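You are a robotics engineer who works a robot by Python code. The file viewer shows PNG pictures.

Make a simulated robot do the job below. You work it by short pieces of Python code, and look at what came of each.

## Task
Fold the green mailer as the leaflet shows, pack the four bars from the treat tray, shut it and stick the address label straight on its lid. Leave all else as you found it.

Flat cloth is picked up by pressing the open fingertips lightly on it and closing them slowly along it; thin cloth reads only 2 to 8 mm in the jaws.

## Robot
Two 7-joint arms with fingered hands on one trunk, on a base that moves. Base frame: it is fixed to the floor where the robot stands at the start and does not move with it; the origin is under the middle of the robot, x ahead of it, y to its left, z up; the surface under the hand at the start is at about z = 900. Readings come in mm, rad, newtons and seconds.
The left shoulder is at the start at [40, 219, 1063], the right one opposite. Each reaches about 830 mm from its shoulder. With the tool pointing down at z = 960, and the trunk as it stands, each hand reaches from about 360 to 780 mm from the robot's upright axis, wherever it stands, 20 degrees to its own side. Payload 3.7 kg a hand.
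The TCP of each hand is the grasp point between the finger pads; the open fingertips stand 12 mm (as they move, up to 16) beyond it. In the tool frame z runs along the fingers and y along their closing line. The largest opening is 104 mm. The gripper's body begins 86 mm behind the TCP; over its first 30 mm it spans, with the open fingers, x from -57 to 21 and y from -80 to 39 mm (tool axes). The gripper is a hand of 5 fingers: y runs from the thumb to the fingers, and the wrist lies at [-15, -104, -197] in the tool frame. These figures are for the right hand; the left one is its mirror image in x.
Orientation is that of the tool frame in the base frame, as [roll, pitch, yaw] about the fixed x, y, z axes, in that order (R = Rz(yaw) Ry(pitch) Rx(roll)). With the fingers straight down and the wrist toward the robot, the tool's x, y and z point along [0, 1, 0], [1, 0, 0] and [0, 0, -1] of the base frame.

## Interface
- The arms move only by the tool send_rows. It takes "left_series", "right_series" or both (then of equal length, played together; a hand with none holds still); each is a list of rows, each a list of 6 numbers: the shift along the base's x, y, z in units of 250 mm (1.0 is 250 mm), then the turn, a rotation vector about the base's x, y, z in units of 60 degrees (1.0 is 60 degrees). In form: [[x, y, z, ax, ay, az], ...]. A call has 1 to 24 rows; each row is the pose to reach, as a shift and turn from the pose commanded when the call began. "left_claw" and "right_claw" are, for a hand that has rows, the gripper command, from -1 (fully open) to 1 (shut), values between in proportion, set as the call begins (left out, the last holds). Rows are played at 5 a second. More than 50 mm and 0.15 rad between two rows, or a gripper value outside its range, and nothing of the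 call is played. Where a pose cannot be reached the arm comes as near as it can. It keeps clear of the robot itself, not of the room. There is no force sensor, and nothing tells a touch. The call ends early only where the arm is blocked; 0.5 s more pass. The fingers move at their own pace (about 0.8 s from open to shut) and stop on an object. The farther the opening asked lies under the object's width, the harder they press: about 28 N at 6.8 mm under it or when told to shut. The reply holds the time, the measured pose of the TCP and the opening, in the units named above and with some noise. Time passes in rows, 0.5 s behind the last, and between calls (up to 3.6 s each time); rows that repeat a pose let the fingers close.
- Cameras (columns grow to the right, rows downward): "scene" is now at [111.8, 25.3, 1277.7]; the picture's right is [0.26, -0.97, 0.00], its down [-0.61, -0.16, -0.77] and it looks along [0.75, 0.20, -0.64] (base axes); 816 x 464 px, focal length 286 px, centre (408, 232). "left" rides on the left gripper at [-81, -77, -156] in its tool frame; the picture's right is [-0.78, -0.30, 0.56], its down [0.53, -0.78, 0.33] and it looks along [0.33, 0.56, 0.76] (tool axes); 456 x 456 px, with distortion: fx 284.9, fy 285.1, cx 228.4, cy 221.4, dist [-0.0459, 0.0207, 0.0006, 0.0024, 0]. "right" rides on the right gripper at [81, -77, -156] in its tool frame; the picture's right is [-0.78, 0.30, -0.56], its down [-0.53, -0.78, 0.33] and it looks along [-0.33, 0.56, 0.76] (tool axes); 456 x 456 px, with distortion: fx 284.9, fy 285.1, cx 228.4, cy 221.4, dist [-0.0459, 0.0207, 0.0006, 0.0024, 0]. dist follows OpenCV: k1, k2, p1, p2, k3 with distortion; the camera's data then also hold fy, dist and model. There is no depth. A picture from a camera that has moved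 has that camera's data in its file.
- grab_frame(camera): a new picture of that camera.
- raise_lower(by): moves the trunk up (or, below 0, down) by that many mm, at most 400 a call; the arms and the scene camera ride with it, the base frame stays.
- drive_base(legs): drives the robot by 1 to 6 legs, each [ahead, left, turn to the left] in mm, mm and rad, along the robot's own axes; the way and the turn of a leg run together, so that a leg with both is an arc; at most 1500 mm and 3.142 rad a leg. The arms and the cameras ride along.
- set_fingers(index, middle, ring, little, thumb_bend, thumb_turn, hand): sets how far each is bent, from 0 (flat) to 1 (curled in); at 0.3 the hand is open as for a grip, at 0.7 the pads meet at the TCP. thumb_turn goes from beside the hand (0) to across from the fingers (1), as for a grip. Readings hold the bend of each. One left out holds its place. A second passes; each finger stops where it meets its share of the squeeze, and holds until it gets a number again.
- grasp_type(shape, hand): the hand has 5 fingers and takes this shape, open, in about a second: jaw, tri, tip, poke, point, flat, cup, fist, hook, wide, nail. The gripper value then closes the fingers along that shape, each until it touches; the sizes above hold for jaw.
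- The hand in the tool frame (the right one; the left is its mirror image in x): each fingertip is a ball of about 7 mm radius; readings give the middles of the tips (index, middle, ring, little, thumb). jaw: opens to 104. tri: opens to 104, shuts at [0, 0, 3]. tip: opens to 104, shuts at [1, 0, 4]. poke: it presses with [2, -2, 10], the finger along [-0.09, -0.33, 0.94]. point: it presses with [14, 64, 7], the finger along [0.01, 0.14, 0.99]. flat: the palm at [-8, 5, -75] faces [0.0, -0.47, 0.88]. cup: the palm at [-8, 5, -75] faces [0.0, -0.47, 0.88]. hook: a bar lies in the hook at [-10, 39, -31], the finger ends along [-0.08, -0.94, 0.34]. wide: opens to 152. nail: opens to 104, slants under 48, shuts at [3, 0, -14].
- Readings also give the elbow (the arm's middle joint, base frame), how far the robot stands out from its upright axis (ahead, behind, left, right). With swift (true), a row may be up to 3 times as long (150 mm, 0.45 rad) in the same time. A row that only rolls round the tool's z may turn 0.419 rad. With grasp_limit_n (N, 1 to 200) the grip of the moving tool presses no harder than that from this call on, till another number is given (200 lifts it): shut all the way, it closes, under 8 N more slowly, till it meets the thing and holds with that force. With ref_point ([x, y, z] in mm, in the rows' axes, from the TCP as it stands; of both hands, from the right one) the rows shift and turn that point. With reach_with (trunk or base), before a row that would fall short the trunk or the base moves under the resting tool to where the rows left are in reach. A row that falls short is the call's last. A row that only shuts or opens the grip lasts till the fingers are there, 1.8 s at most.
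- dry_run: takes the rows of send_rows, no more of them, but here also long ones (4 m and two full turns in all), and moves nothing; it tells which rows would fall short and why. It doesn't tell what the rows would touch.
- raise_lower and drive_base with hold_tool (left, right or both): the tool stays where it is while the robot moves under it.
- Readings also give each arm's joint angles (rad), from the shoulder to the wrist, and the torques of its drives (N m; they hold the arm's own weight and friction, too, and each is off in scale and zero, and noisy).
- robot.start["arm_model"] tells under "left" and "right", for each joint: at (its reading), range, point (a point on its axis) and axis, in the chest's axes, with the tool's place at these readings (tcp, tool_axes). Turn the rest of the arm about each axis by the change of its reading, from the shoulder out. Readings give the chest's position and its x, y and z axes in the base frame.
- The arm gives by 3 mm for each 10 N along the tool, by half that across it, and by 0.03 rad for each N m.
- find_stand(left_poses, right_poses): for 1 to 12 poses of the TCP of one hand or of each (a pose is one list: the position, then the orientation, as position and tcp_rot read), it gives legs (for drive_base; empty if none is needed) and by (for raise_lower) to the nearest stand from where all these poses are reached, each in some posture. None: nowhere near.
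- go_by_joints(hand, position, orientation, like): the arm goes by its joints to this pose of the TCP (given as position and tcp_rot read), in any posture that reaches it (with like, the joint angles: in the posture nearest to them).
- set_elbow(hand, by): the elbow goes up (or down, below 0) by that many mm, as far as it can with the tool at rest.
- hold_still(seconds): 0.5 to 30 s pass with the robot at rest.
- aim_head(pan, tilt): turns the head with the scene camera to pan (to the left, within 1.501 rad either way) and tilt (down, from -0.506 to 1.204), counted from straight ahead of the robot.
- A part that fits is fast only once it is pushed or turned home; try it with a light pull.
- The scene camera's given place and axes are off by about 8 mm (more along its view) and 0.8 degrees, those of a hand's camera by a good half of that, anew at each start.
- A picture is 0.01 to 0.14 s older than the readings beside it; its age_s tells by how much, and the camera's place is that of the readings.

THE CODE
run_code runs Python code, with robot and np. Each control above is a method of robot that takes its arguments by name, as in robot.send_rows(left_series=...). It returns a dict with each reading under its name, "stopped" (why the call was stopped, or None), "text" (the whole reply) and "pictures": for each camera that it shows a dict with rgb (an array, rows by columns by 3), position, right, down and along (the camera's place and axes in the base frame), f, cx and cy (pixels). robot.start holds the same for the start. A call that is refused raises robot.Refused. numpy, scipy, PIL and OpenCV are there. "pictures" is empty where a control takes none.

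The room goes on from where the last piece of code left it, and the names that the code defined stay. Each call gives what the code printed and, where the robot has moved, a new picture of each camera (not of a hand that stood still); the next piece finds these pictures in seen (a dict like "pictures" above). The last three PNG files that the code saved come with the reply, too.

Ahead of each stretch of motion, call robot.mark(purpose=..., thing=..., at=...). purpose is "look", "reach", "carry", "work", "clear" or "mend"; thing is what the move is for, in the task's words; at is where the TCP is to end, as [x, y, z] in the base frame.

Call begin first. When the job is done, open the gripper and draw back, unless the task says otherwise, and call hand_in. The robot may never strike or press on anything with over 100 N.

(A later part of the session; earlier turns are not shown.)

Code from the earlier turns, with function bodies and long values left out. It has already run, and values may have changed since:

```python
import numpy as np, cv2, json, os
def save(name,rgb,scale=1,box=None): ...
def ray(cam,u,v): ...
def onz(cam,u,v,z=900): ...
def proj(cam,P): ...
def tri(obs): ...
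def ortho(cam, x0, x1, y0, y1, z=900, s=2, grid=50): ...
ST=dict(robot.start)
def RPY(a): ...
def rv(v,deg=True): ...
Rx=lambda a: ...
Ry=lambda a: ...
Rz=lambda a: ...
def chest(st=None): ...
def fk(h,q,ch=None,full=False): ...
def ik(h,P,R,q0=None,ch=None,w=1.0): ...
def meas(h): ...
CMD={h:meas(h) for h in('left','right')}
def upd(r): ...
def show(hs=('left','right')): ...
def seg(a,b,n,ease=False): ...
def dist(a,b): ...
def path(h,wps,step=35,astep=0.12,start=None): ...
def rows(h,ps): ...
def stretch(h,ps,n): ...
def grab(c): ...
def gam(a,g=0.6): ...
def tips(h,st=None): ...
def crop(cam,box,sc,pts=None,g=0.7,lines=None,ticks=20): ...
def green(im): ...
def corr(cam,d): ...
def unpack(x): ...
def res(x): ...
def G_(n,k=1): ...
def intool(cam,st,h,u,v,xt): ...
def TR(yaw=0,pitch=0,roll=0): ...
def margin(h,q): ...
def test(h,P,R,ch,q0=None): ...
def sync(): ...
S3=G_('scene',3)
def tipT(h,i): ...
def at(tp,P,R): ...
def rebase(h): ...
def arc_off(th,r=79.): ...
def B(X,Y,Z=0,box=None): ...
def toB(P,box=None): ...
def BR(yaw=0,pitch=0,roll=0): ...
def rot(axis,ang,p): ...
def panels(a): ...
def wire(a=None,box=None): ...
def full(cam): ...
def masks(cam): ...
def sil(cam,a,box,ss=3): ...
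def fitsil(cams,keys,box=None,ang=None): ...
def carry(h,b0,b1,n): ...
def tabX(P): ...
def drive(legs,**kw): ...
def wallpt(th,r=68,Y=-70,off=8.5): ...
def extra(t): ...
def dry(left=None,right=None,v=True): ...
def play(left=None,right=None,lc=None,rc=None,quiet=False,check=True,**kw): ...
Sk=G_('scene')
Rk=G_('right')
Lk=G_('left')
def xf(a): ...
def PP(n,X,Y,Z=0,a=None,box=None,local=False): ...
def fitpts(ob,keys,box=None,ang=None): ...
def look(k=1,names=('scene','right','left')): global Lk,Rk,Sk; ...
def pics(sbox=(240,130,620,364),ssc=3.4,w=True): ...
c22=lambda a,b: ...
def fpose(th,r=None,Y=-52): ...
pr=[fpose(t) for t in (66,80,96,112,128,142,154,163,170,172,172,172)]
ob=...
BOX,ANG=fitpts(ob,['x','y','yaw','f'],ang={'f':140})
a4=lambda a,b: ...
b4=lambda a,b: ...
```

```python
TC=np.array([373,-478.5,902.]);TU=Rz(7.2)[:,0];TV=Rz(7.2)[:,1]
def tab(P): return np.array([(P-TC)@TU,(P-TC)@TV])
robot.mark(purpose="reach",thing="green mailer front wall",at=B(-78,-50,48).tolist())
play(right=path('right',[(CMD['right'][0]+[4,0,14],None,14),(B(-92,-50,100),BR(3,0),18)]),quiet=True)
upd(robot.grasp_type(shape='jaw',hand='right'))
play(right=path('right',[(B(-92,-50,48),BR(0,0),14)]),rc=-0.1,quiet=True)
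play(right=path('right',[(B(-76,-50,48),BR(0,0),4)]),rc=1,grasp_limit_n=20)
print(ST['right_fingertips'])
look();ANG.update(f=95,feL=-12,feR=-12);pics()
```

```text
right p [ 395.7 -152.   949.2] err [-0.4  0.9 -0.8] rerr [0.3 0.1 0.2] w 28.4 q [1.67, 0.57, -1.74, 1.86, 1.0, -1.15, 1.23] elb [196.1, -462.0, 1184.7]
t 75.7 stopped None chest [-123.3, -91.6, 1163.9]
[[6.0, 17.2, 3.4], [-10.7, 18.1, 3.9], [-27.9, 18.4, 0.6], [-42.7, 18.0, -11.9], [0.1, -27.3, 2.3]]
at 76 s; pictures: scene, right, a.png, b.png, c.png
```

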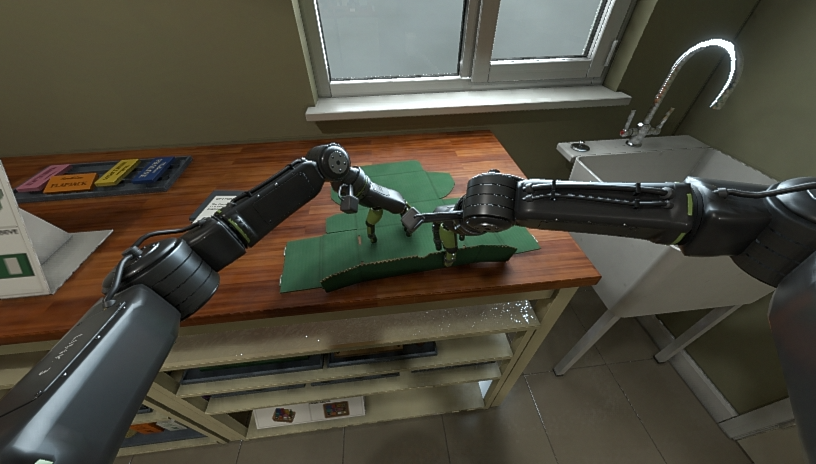

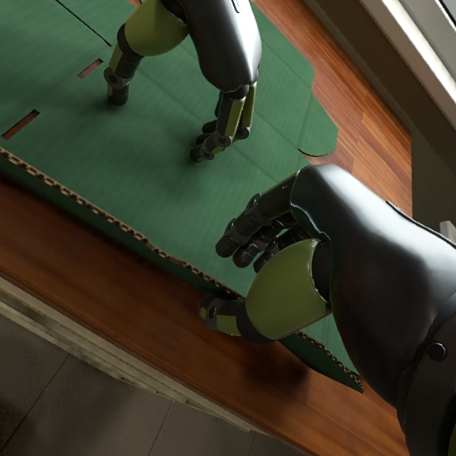

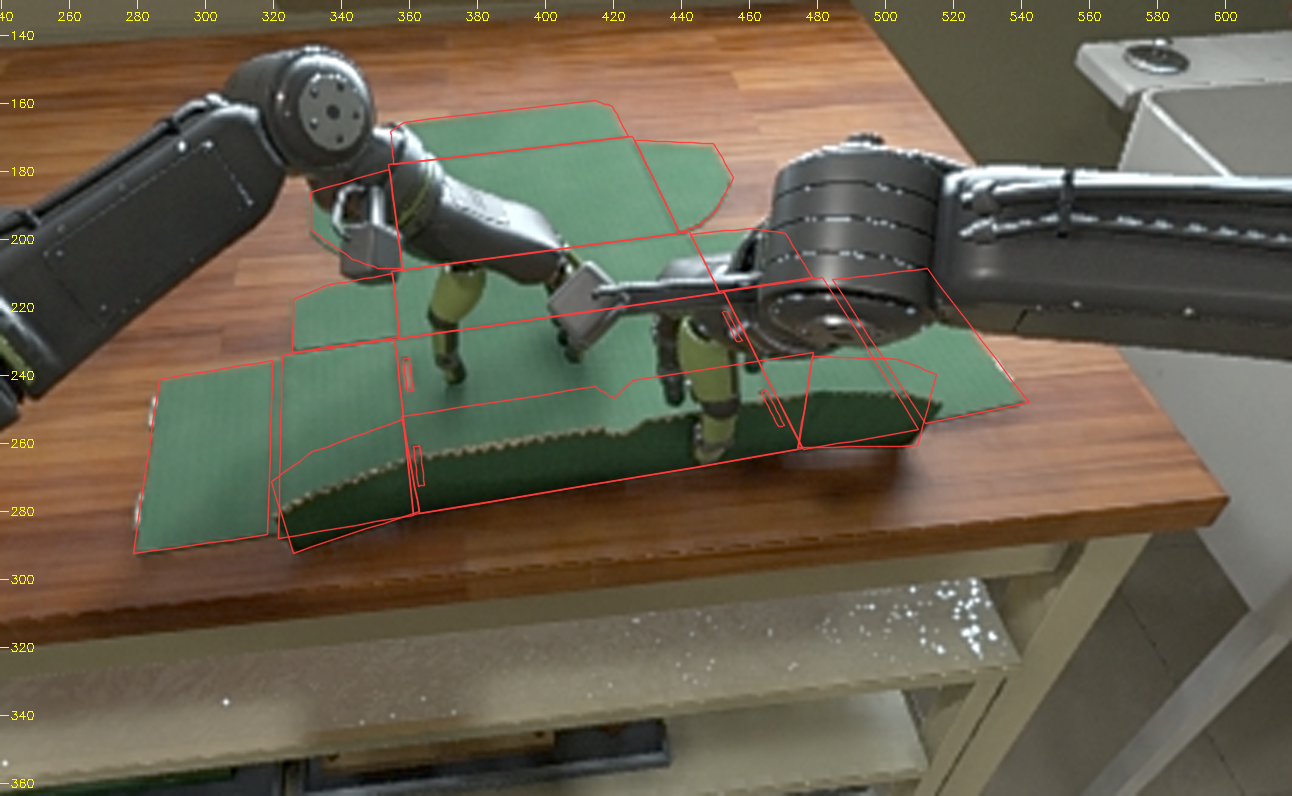

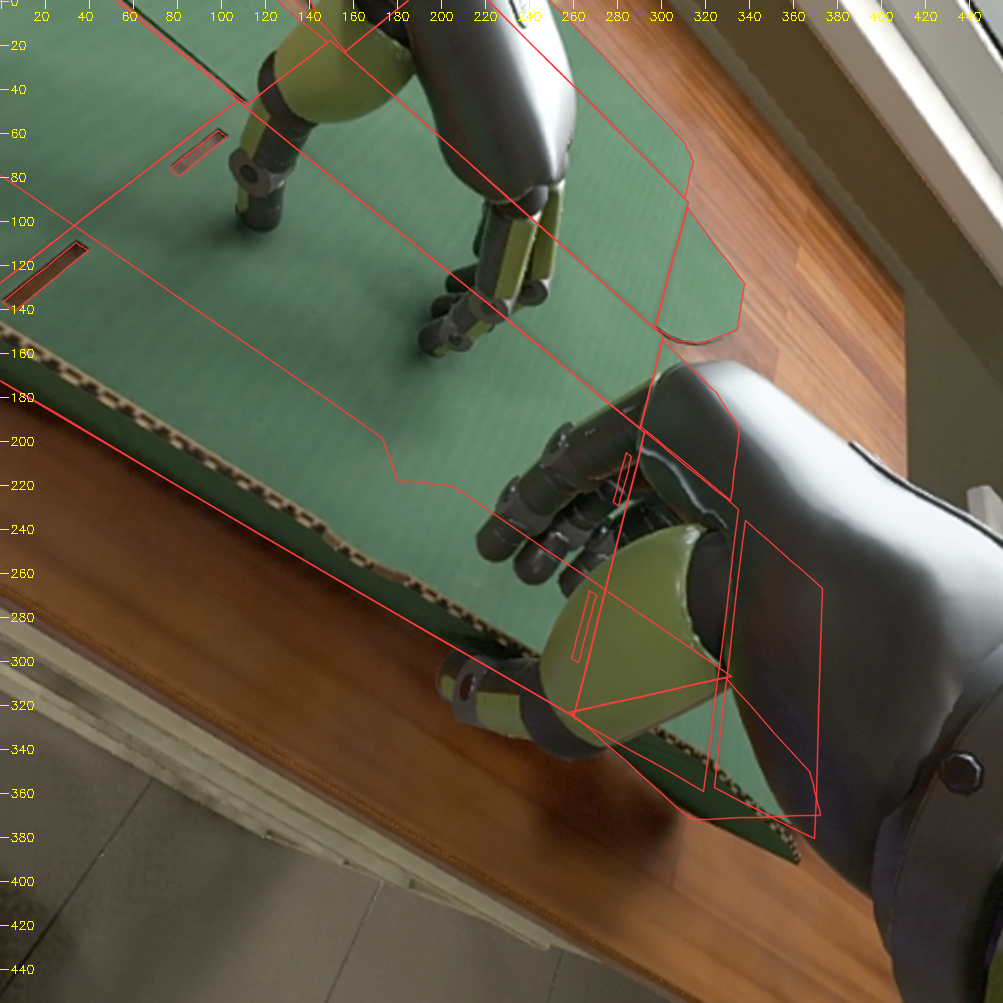

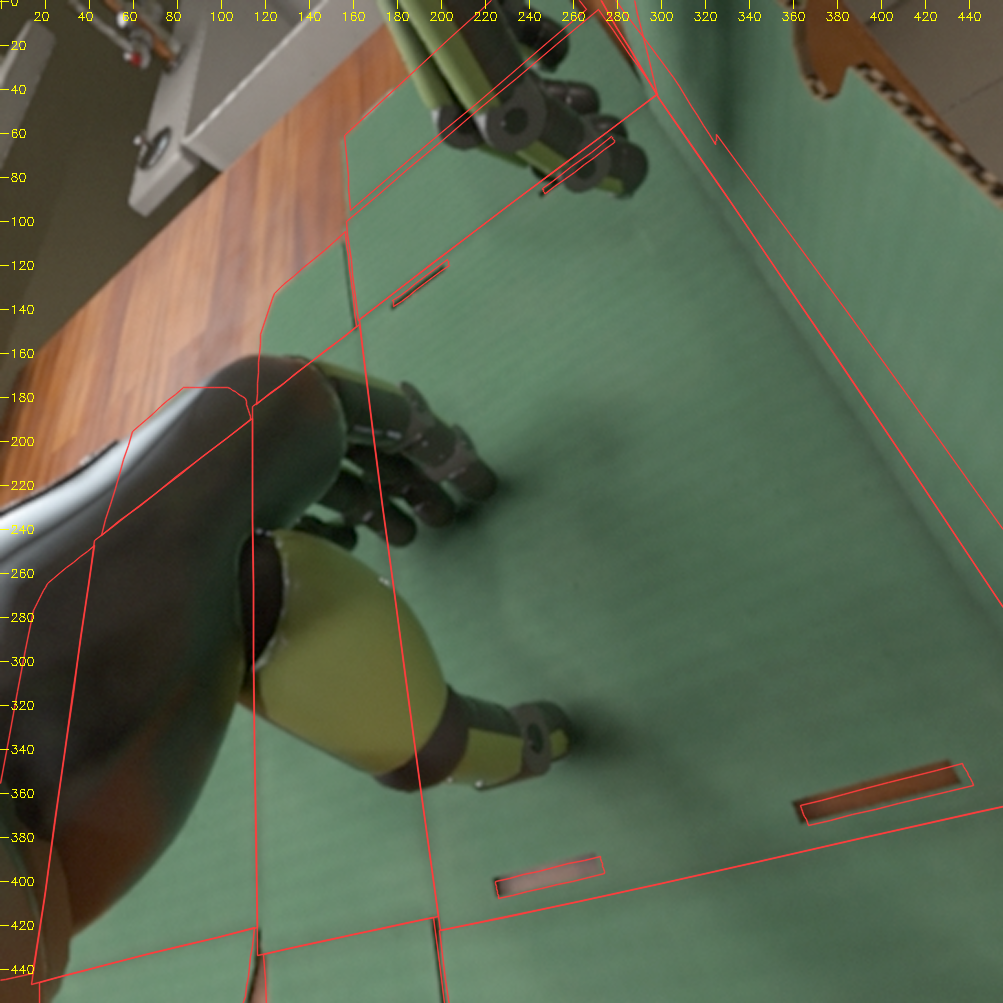

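```python
play(right=[CMD['right']]*3,rc=1)
print(ST['right_fingertips'],ST['right_bend'])
```

```text
right p [ 395.7 -151.5  948.9] err [-0.4  1.4 -1.1] rerr [ 0.2 -0.1  0.2] w 0.7 q [1.67, 0.57, -1.74, 1.86, 1.0, -1.15, 1.23] elb [196.6, -466.6, 1186.2]
t 77.9 stopped None chest [-122.2, -91.1, 1163.6]
[[6.5, -2.0, 2.5], [-9.6, -0.5, 1.9], [-28.2, -0.5, 1.0], [-41.8, 1.7, -12.2], [0.6, -13.9, 2.4]] [0.72, 0.72, 0.72, 0.72, 0.63, 1.0]
at 78 s; pictures: scene, right
```

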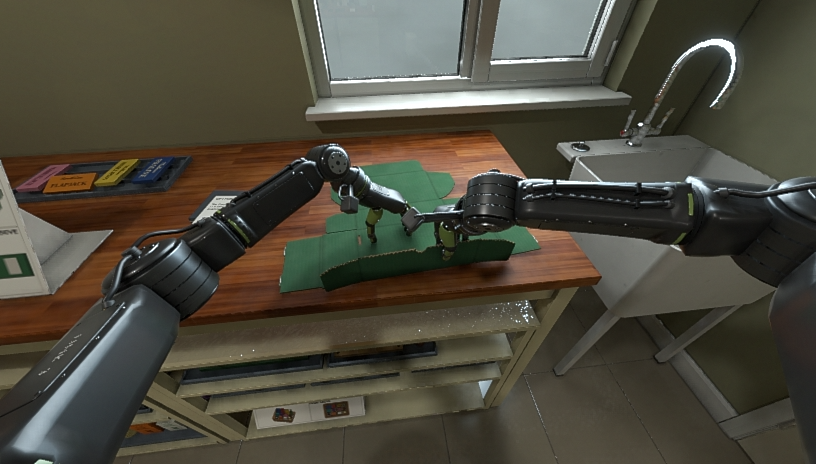

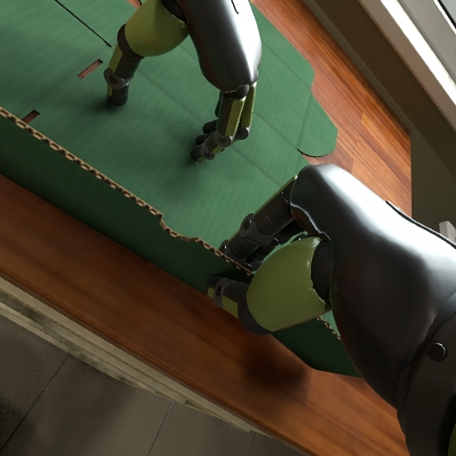

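```python
NEW=dict(c=TC+58*TU+102*TV,yaw=7.2)
p,R=CMD['left']
robot.mark(purpose="clear",thing="green mailer",at=[p[0]-40,p[1],1000])
play(left=path('left',[(p+[0,0,25],None,13),(np.array([430,-5,1000.]),None,30)]),quiet=True)
pr=carry('right',BOX,NEW,14)
robot.mark(purpose="carry",thing="green mailer",at=pr[-1][0].tolist())
play(right=pr)
BOX=NEW;ANG['f']=86
look();pics((380,130,760,364))
```

```text
right p [ 349.7 -427.3  949.5] err [ 1.1  1.9 -0.5] rerr [ 0.3 -0.1  0.3] w 0.6 q [1.7, 1.37, -1.76, 2.02, 1.19, -0.95, 0.66] elb [0.6, -616.7, 1167.4]
t 83.3 stopped None chest [-120.7, -91.3, 1159.7]
at 83 s; pictures: scene, right, left, a.png, b.png, c.png
```

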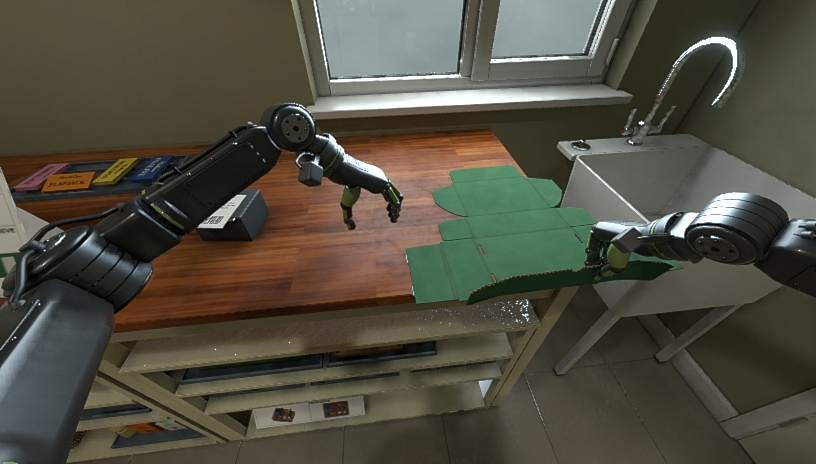

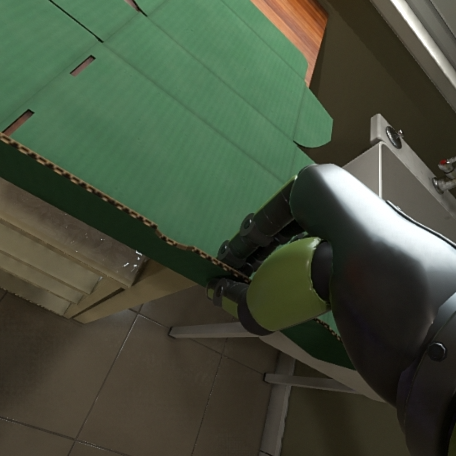

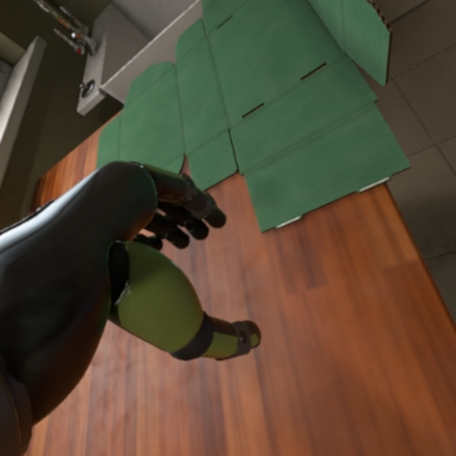

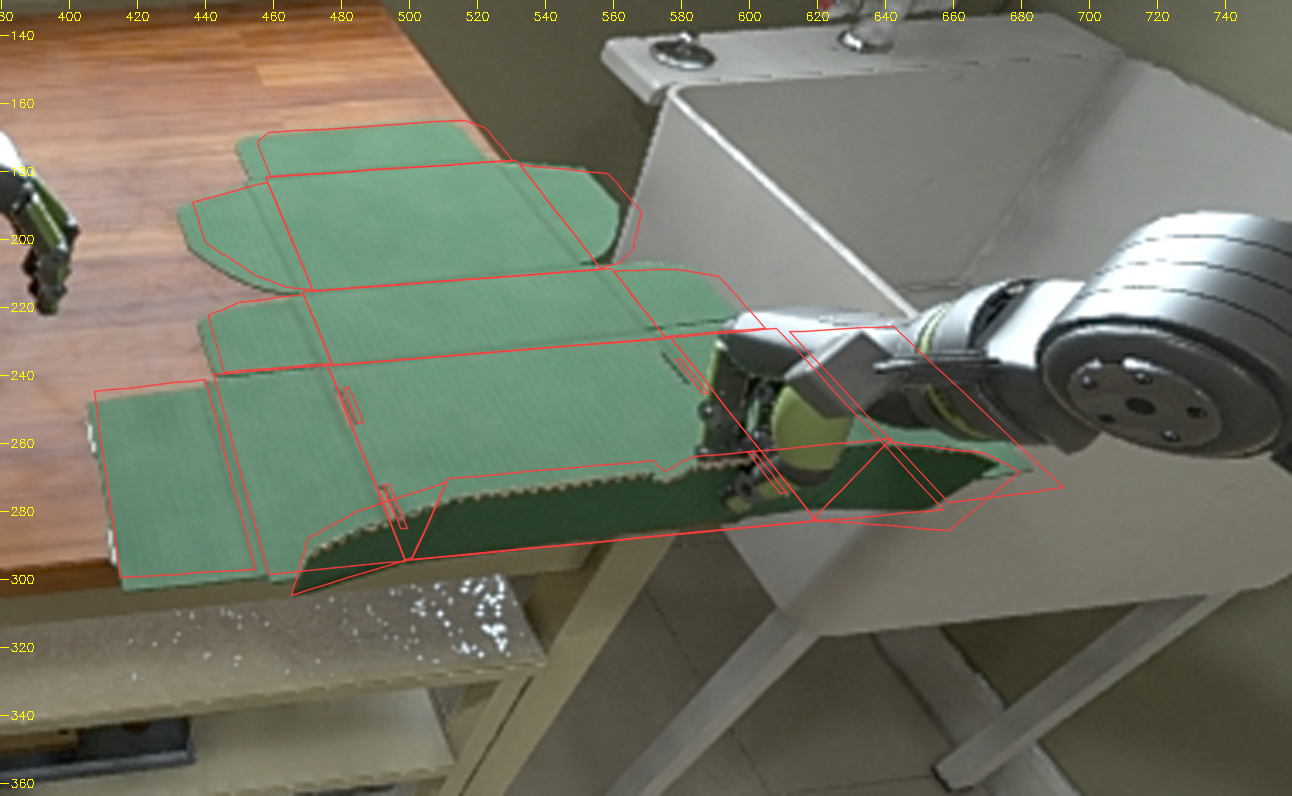

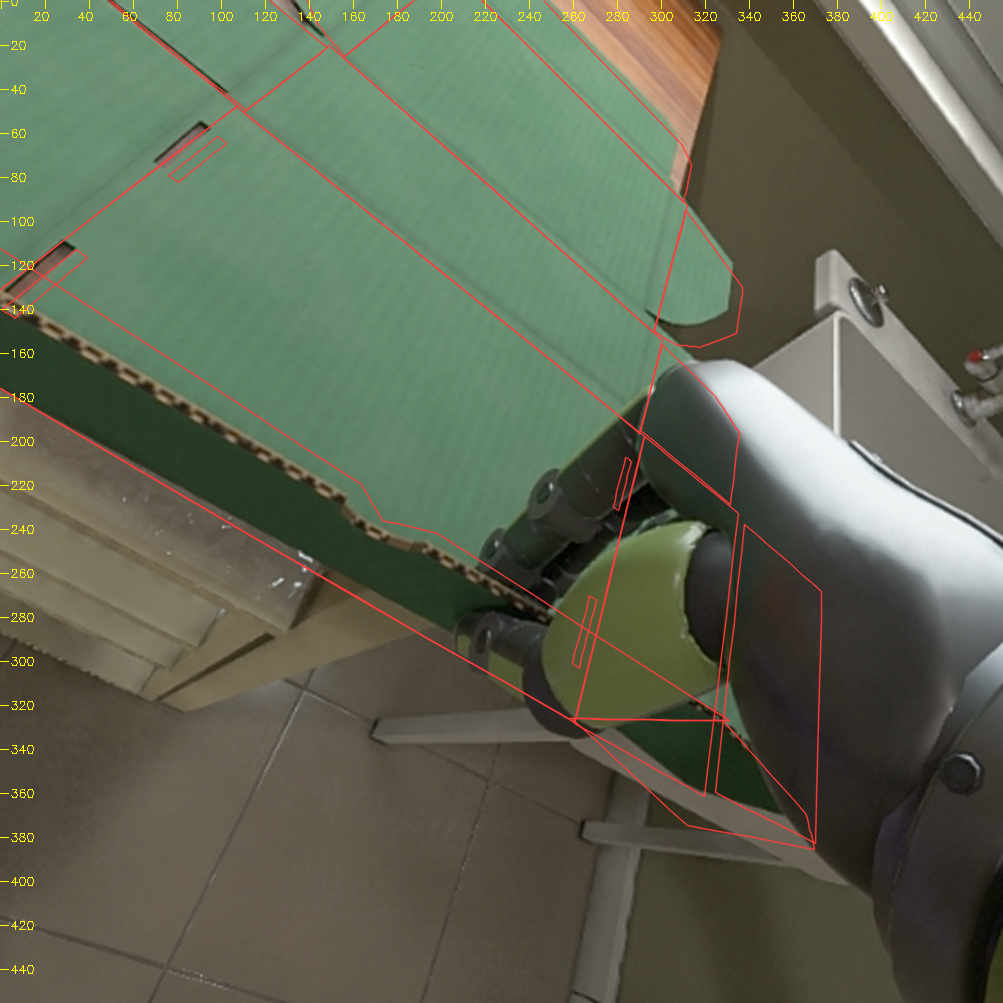

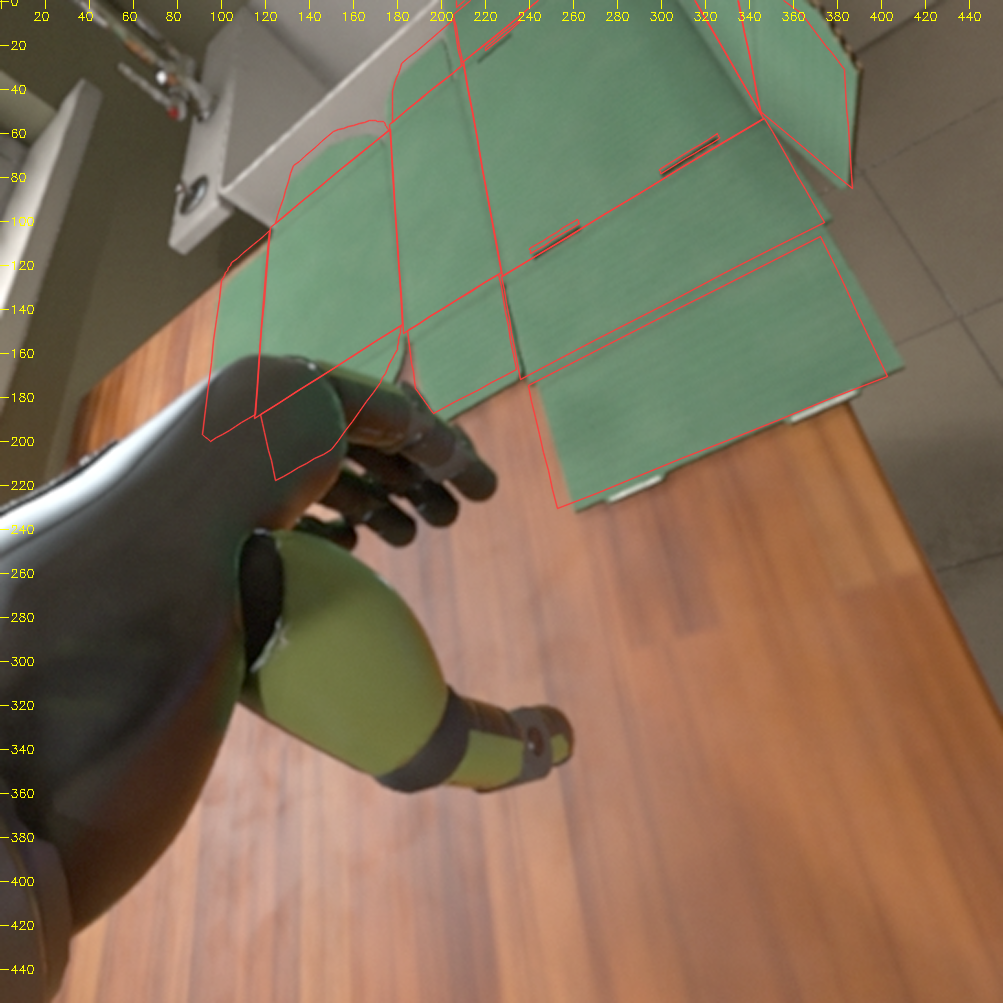

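```python
s34=lambda a,b,o=(380,130):(o[0]+a/3.4-.35,o[1]+b/3.4-.35)
ob=[(Lk,'iL',73.5,286.5,c22(577,510)),(Lk,'iL',-73.5,286.5,c22(905,366)),(Sk,'iL',-73.5,286.5,s34(123,590)),(Sk,'iL',73.5,286.5,s34(87,403)),(Sk,'lfL',285,181.5,s34(177,211)),(Sk,'lfR',285,-181.5,s34(586,172)),(Rk,'floor',58.5,117.5,c22(205,124)),(Rk,'floor',-25.5,117.5,c22(69,246)),(Rk,'b',159.5,-112.5,c22(645,310))]
BOX,ANG=fitpts(ob,['x','y','yaw']);print(BOX,tab(BOX['c']),tab(B(150,-120)))
NEW=dict(c=TC+56*TU+99*TV,yaw=6.7)
pr=carry('right',BOX,NEW,3)
play(right=pr,quiet=True);BOX=NEW
robot.mark(purpose="clear",thing="green mailer",at=B(-85,-60,105).tolist())
p,R=CMD['right']
play(right=[(p,R),(p-4*TU,R),(p-8*TU,R)]+path('right',[(B(-90,-60,105),None,20)],start=(p-8*TU,R)),rc=-0.2,grasp_limit_n=200)
look();ANG['f']=75;pics((380,130,760,364))
```

```text
res [[-1.0, 2.4], [2.8, 0.6], [-0.6, -0.0], [-0.8, -0.6], [-0.9, -1.6], [-1.0, -1.5], [0.3, 2.4], [0.9, 1.4], [-0.9, 1.0]]
{'c': array([ 421.3, -365.4,  902. ]), 'yaw': np.float64(9.691064333912397)} [ 62.1 106.1] [217.2  -7.2]
right p [ 334.  -443.1 1006.2] err [ 0.2  0.3 -0.8] rerr [ 0.  -0.   0.3] w 62.0 q [1.82, 1.43, -1.7, 2.06, 1.3, -1.11, 0.62] elb [-17.7, -622.3, 1176.6]
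t 86.9 stopped None chest [-121.2, -92.1, 1163.1]
at 87 s; pictures: scene, right, a.png, b.png, c.png
```

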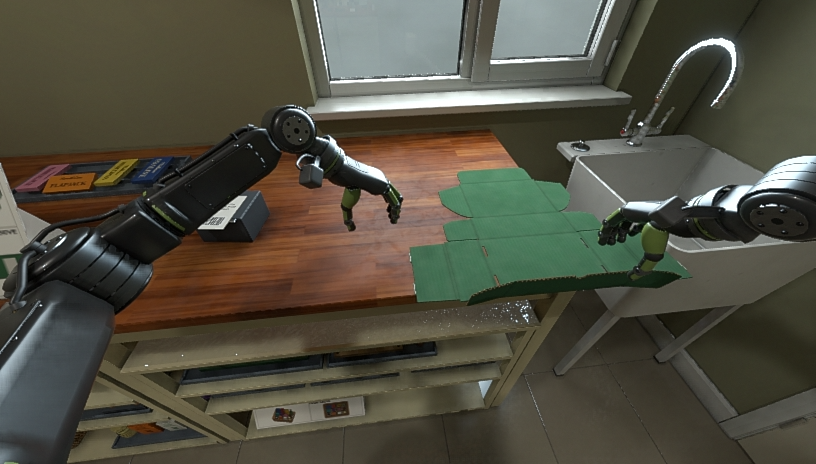

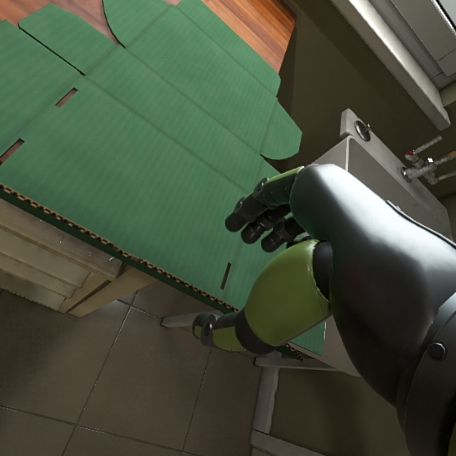

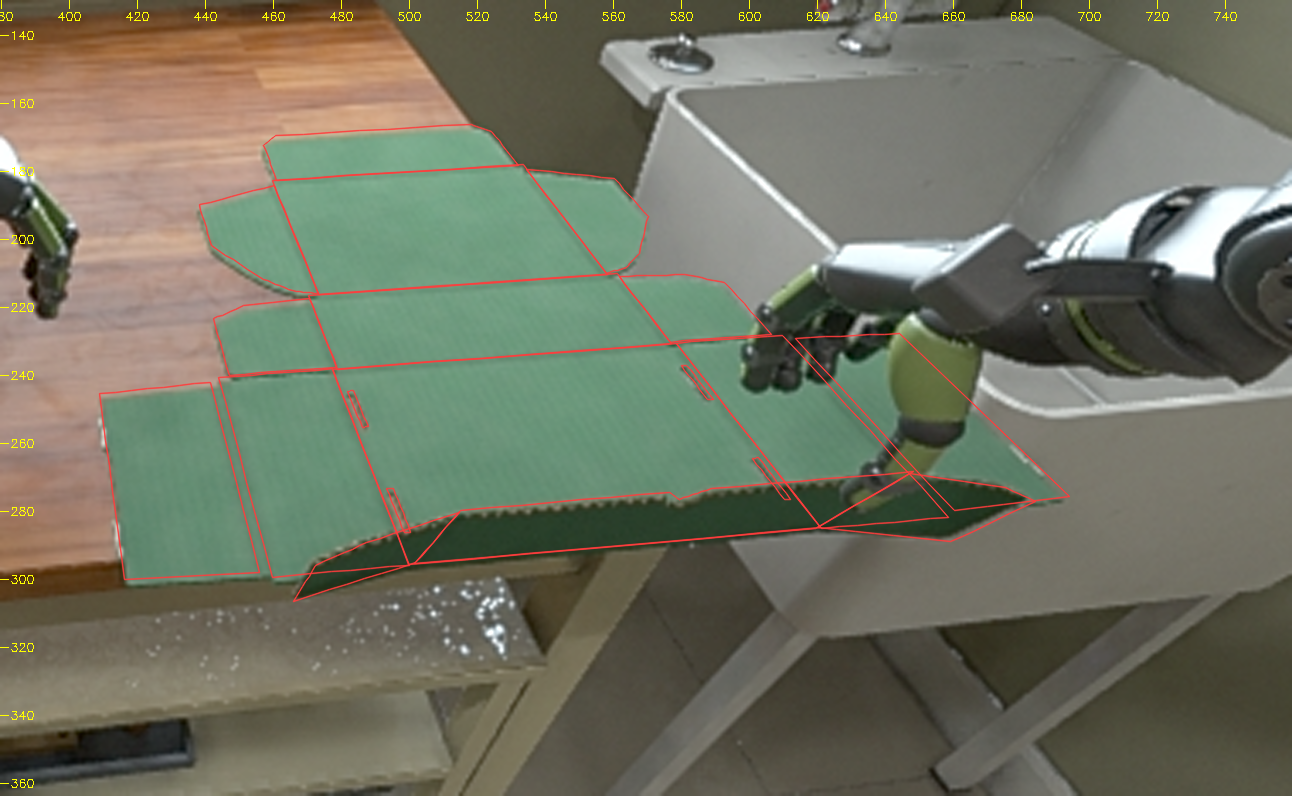

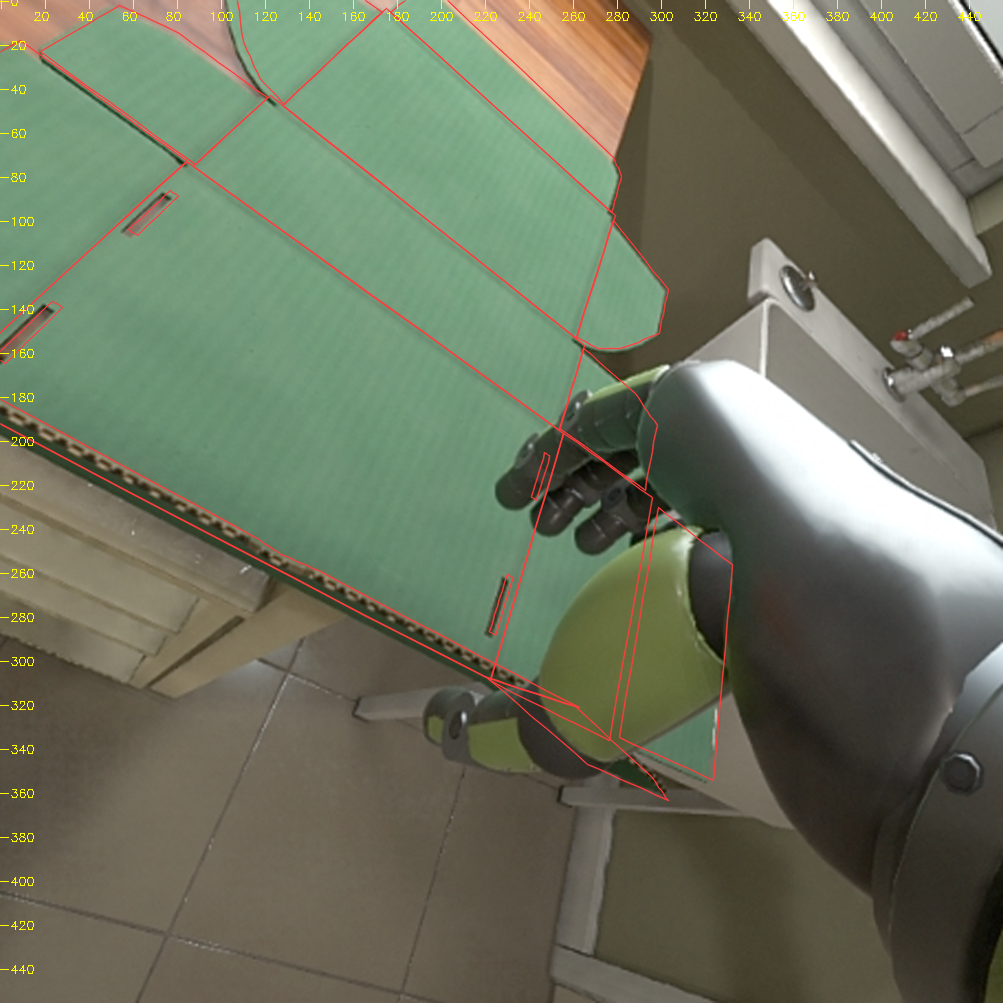

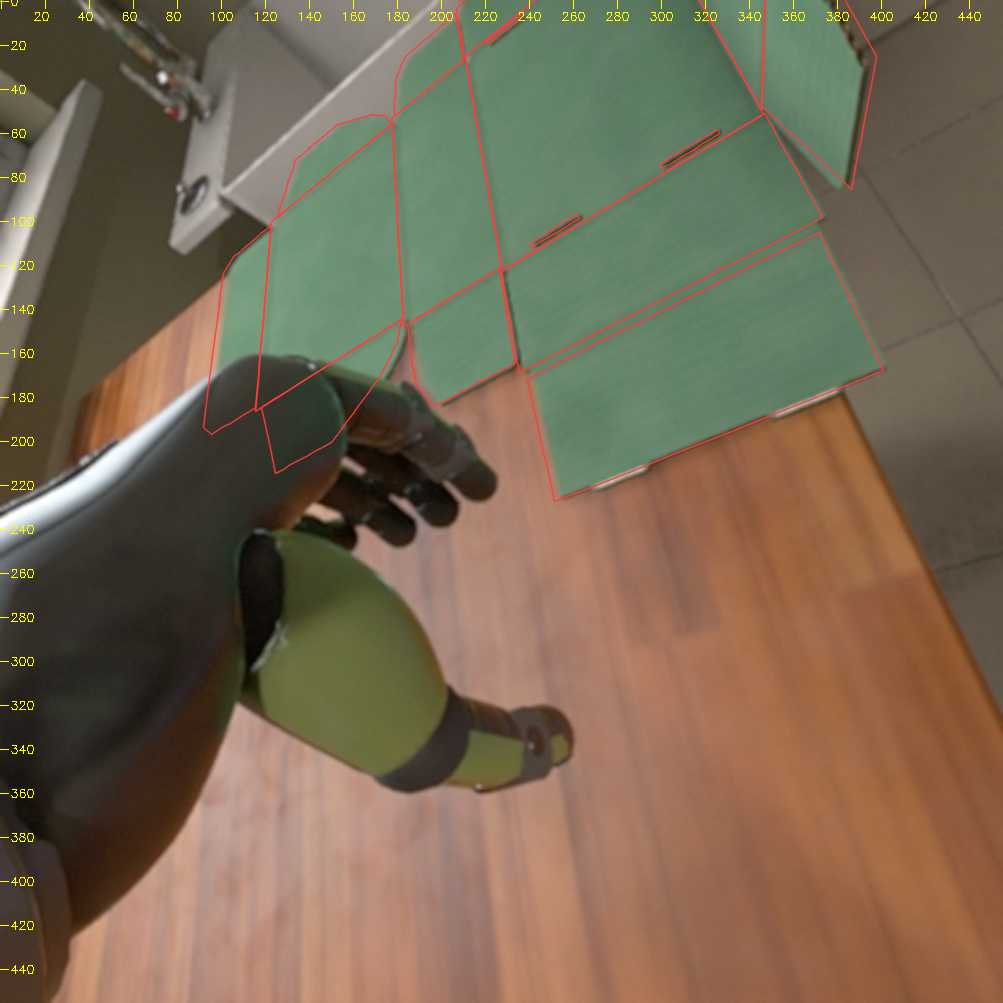

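```python
from matplotlib.path import Path as MPath
```

```text
Traceback (most recent call last):
  File "code47", line 2, in <module>
    from matplotlib.path import Path as MPath
ModuleNotFoundError: No module named 'matplotlib'
at 87 s; pictures: none, as the robot has not moved
```

```python
MCP=np.array([[7,37,-76],[-11,37,-79],[-28,33,-81],[-44,27,-84.]]);FL=[(44,40),(47,44),(45,42),(37,34)]
def two(a,t,l1,l2,side):
    d=t-a;L=np.linalg.norm(d);u=d/L
    if L>=l1+l2-.01: return a+u*L*l1/(l1+l2)
    x=(l1*l1-l2*l2+L*L)/(2*L);n=np.cross(u,[1,0,0])*side;n/=np.linalg.norm(n)
    return a+u*x+n*np.sqrt(max(l1*l1-x*x,0))
def spheres(h,ft):
    ft=np.array(ft,float).copy();m=np.array([-1,1,1.]) if h=='left' else np.ones(3);ft*=m;S=[]
    def cap(n,a,b,r1,r2=None):
        a=np.array(a,float);b=np.array(b,float);r2=r1 if r2 is None else r2;k=max(2,int(np.linalg.norm(b-a)/6)+1)
        for t in np.linspace(0,1,k):S.append((n,(a+(b-a)*t)*m,r1+(r2-r1)*t))
    for i,n in enumerate(('index','middle','ring','little')):
        pip=two(MCP[i],ft[i],*FL[i],1);cap(n+'P',MCP[i],pip,9.5,9);cap(n,pip,ft[i],8.5,7.3)
        cap('palm',MCP[i],[-15+(MCP[i][0]+18)*.6,-38,-118],13,19)
    tb=np.array([0,-17,-90.]);mc=two(tb,ft[4],49,48,-1);cap('thenar',tb,mc,15,12);cap('thumb',mc,ft[4],9.5,7.7)
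    cap('wrist',[-15,-68,-149],[-15,-104,-197],37,46);cap('cam',[86,-85,-167],[86,-85,-167],27);cap('cam',[20,-88,-170],[80,-85,-167],8)
    return [s[0] for s in S],np.array([s[1] for s in S]),np.array([s[2] for s in S])
def dpoly(P,V):
    V=V[:-1];n=np.cross(V[1]-V[0],V[2]-V[0]);n/=np.linalg.norm(n);e1=(V[1]-V[0])/np.linalg.norm(V[1]-V[0]);e2=np.cross(n,e1)
    q=(P-V[0])@np.array([e1,e2,n]).T;v=((V-V[0])@np.array([e1,e2]).T).astype(np.float32)
    d=np.array([max(0,-cv2.pointPolygonTest(v,(float(a),float(b)),True)) for a,b,_ in q]);return np.hypot(d,q[:,2])
def clear(h,pose,ft=None,a=None,thr=8,box=None):
    N,C,r_=spheres(h,ST[h+'_fingertips'] if ft is None else ft);W=pose[0]+C@pose[1].T;P=toB(W,box);out={}
    for n,V in panels(ANG if a is None else a).items():
        if n.startswith('slot'):continue
        d=dpoly(P,V)-r_-1
        for i in np.where(d<thr)[0]:k=(N[i],n);out[k]=min(out.get(k,99),d[i])
    t=np.array([tab(w) for w in W]);d=np.sqrt(np.maximum(0,-t[:,0])**2+np.maximum(0,-t[:,1])**2+np.maximum(0,W[:,2]-900)**2+np.maximum(0,868-W[:,2])**2)-r_
    for i in np.where(d<thr)[0]:k=(N[i],'TABLE');out[k]=min(out.get(k,99),d[i])
    return ' '.join(f'{a_}/{b_}:{v:.0f}' for (a_,b_),v in sorted(out.items(),key=lambda x:x[1]))
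def hh(pl_,pr_,fl=None,fr=None):
    N1,C1,r1=spheres('left',ST['left_fingertips'] if fl is None else fl);N2,C2,r2=spheres('right',ST['right_fingertips'] if fr is None else fr)
    D=np.linalg.norm((pl_[0]+C1@pl_[1].T)[:,None]-(pr_[0]+C2@pr_[1].T)[None],axis=2)-r1[:,None]-r2[None];i,j=np.unravel_index(D.argmin(),D.shape);return N1[i],N2[j],round(D.min())
def drawhand(img,cam,box,sc,h):
    N,C,r_=spheres(h,ST[h+'_fingertips']);p,R=meas(h);W=p+C@R.T;uv=proj(cam,W);z=(W-cam['position'])@cam['along']
    for (u,v),zz,rr in zip(uv,z,r_):
        if zz>60: cv2.circle(img,(int((u-box[0]+.5)*sc),int((v-box[1]+.5)*sc)),int(rr*cam['f']/zz*sc),(0,255,255),1)
    return img
bx=(240,90,440,250);save('a.png',drawhand(crop(Sk,bx,5),Sk,bx,5,'left'))
def chestat(X,Y,z=1161): p=B(X,Y);return (np.array([p[0],p[1],z]),Rz(BOX['yaw']))
IF=np.array([12,106,-19.])
for X,Y,z in[(-440,-60,1161),(-410,-90,1161),(-410,-90,1100)]:
    ch=chestat(X,Y,z);print(X,Y,z,ch[0],tab(ch[0]))
    for P in[(145,-135,-14),(145,-110,-14),(90,-100,68),(45,-100,60)]:
        R=BR(90,28);print(test('right',at(IF,B(*P),R)[0].round().tolist(),R,ch,q0=[1,.7,-.4,.8,1.9,-1.8,-1.3]))
    print(test('left',B(-25,20,10).round().tolist(),BR(-85,15),ch))
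```

```text
-440 -60 1161 [ -13.8 -484.2 1161. ] [-384.5   42.8]
right [598.0, -573.0, 821.0] e=6/2 q=[1.16, 0.24, -0.62, 0.13, 1.79, -1.56, -1.92] m=0.10 elb=[ 347. -727. 1052.] wr=[ 622. -754.  951.]
right [595.0, -548.0, 821.0] e=4/1 q=[1.16, 0.2, -0.62, 0.13, 1.79, -1.53, -1.9] m=0.10 elb=[ 348. -715. 1051.] wr=[ 623. -729.  949.]
right [539.0, -545.0, 903.0] e=0/0 q=[0.86, 0.45, -0.49, 1.09, 1.78, -1.5, -1.31] m=0.51 elb=[ 295. -800.  985.] wr=[ 575. -727. 1028.]
right [494.0, -550.0, 895.0] e=0/0 q=[0.7, 0.53, -0.46, 1.35, 1.79, -1.44, -1.22] m=0.56 elb=[ 260. -828.  961.] wr=[ 530. -732. 1020.]
left [389.0, -356.0, 912.0] e=0/0 q=[0.97, 0.88, -1.09, 1.9, 1.78, -0.95, -0.73] m=0.61 elb=[ 154.  -10. 1048.] wr=[ 373. -204. 1075.]
-410 -90 1161 [  19.5 -510.5 1161. ] [-354.8   12.6]
right [598.0, -573.0, 821.0] e=0/0 q=[0.93, 0.32, -0.53, 0.63, 1.75, -1.5, -1.65] m=0.51 elb=[ 346. -786.  993.] wr=[ 634. -755.  946.]
right [595.0, -548.0, 821.0] e=0/0 q=[0.91, 0.3, -0.54, 0.68, 1.74, -1.46, -1.61] m=0.55 elb=[ 345. -777.  988.] wr=[ 631. -730.  946.]
right [539.0, -545.0, 903.0] e=0/0 q=[0.76, 0.46, -0.49, 1.3, 1.75, -1.42, -1.19] m=0.59 elb=[ 309. -833.  965.] wr=[ 575. -727. 1028.]
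right [494.0, -550.0, 895.0] e=0/0 q=[0.62, 0.54, -0.46, 1.53, 1.75, -1.37, -1.12] m=0.64 elb=[ 276. -857.  946.] wr=[ 530. -732. 1020.]
left [389.0, -356.0, 912.0] e=0/0 q=[0.94, 1.03, -1.09, 2.01, 1.84, -0.9, -0.78] m=0.50 elb=[ 152.  -12. 1064.] wr=[ 373. -204. 1075.]
-410 -90 1100 [  19.5 -510.5 1100. ] [-354.8   12.6]
right [598.0, -573.0, 821.0] e=0/0 q=[0.94, 0.39, -0.52, 0.85, 1.76, -1.52, -1.46] m=0.49 elb=[ 345. -805.  939.] wr=[ 634. -755.  946.]
right [595.0, -548.0, 821.0] e=0/0 q=[0.93, 0.35, -0.53, 0.88, 1.75, -1.48, -1.42] m=0.53 elb=[ 345. -795.  934.] wr=[ 631. -730.  946.]
right [539.0, -545.0, 903.0] e=0/0 q=[0.85, 0.48, -0.48, 1.38, 1.77, -1.46, -1.05] m=0.55 elb=[ 324. -837.  925.] wr=[ 575. -727. 1028.]
right [494.0, -550.0, 895.0] e=0/0 q=[0.71, 0.56, -0.45, 1.6, 1.78, -1.41, -0.97] m=0.60 elb=[ 294. -861.  905.] wr=[ 530. -732. 1020.]
left [389.0, -356.0, 912.0] e=0/0 q=[1.05, 1.03, -1.03, 2.05, 1.9, -1.0, -0.66] m=0.46 elb=[ 160.   -9. 1023.] wr=[ 373. -204. 1075.]
at 87 s; pictures: a.png
```

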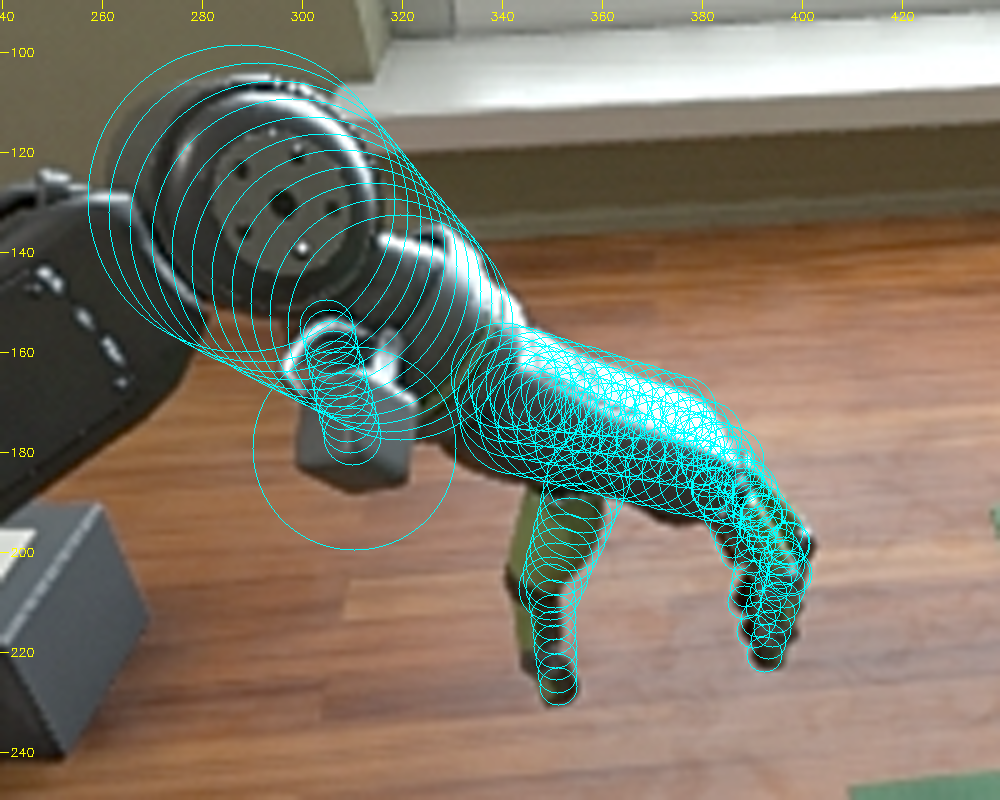

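```python
def goto(x,y,hd,**kw):
    x0,y0,h0=ST['robot x, y, heading'];dh=hd-h0;d=Rz(-np.degrees(h0+dh/2))@np.array([x-x0,y-y0,0])
    k=1 if abs(dh)<1e-3 else (dh/2)/np.sin(dh/2)
    return drive([[float(d[0]*k),float(d[1]*k),float(dh)]],**kw)
robot.mark(purpose="reach",thing="green mailer back wall",at=[505,-795,1006])
goto(6,-495,0.12)
upd(robot.set_fingers(index=0,middle=0,ring=0,little=0,thumb_bend=0.95,thumb_turn=0.9,hand='right'))
upd(robot.aim_head(pan=0.0,tilt=0.85))
print(ST['right_fingertips'],ST['right_bend']);sync();show()
look();pics((200,100,640,380),3)
```

```text
base [1.7, -498.9, 0.101] None
[[11.8, 97.9, -26.6], [-10.9, 106.7, -19.9], [-32.9, 96.6, -24.1], [-52.8, 73.8, -34.0], [29.8, 31.1, -28.8]] [0.0, 0.0, 0.0, 0.01, 1.0, 0.37]
left p [ 541.3 -357.2  999.9] err [0. 0. 0.] rerr [0. 0. 0.] w 67.6 q [1.38, 0.56, -1.15, 1.4, 1.64, -1.27, -0.46] elb [279.1, -92.3, 1118.9]
right p [ 493.3 -800.2 1006.4] err [0. 0. 0.] rerr [0. 0. 0.] w 54.5 q [1.82, 1.43, -1.7, 2.06, 1.3, -1.12, 0.62] elb [160.8, -1015.9, 1176.6]
t 92.0 stopped None chest [5.0, -495.9, 1162.8]
at 92 s; pictures: scene, right, left, a.png, b.png, c.png
```

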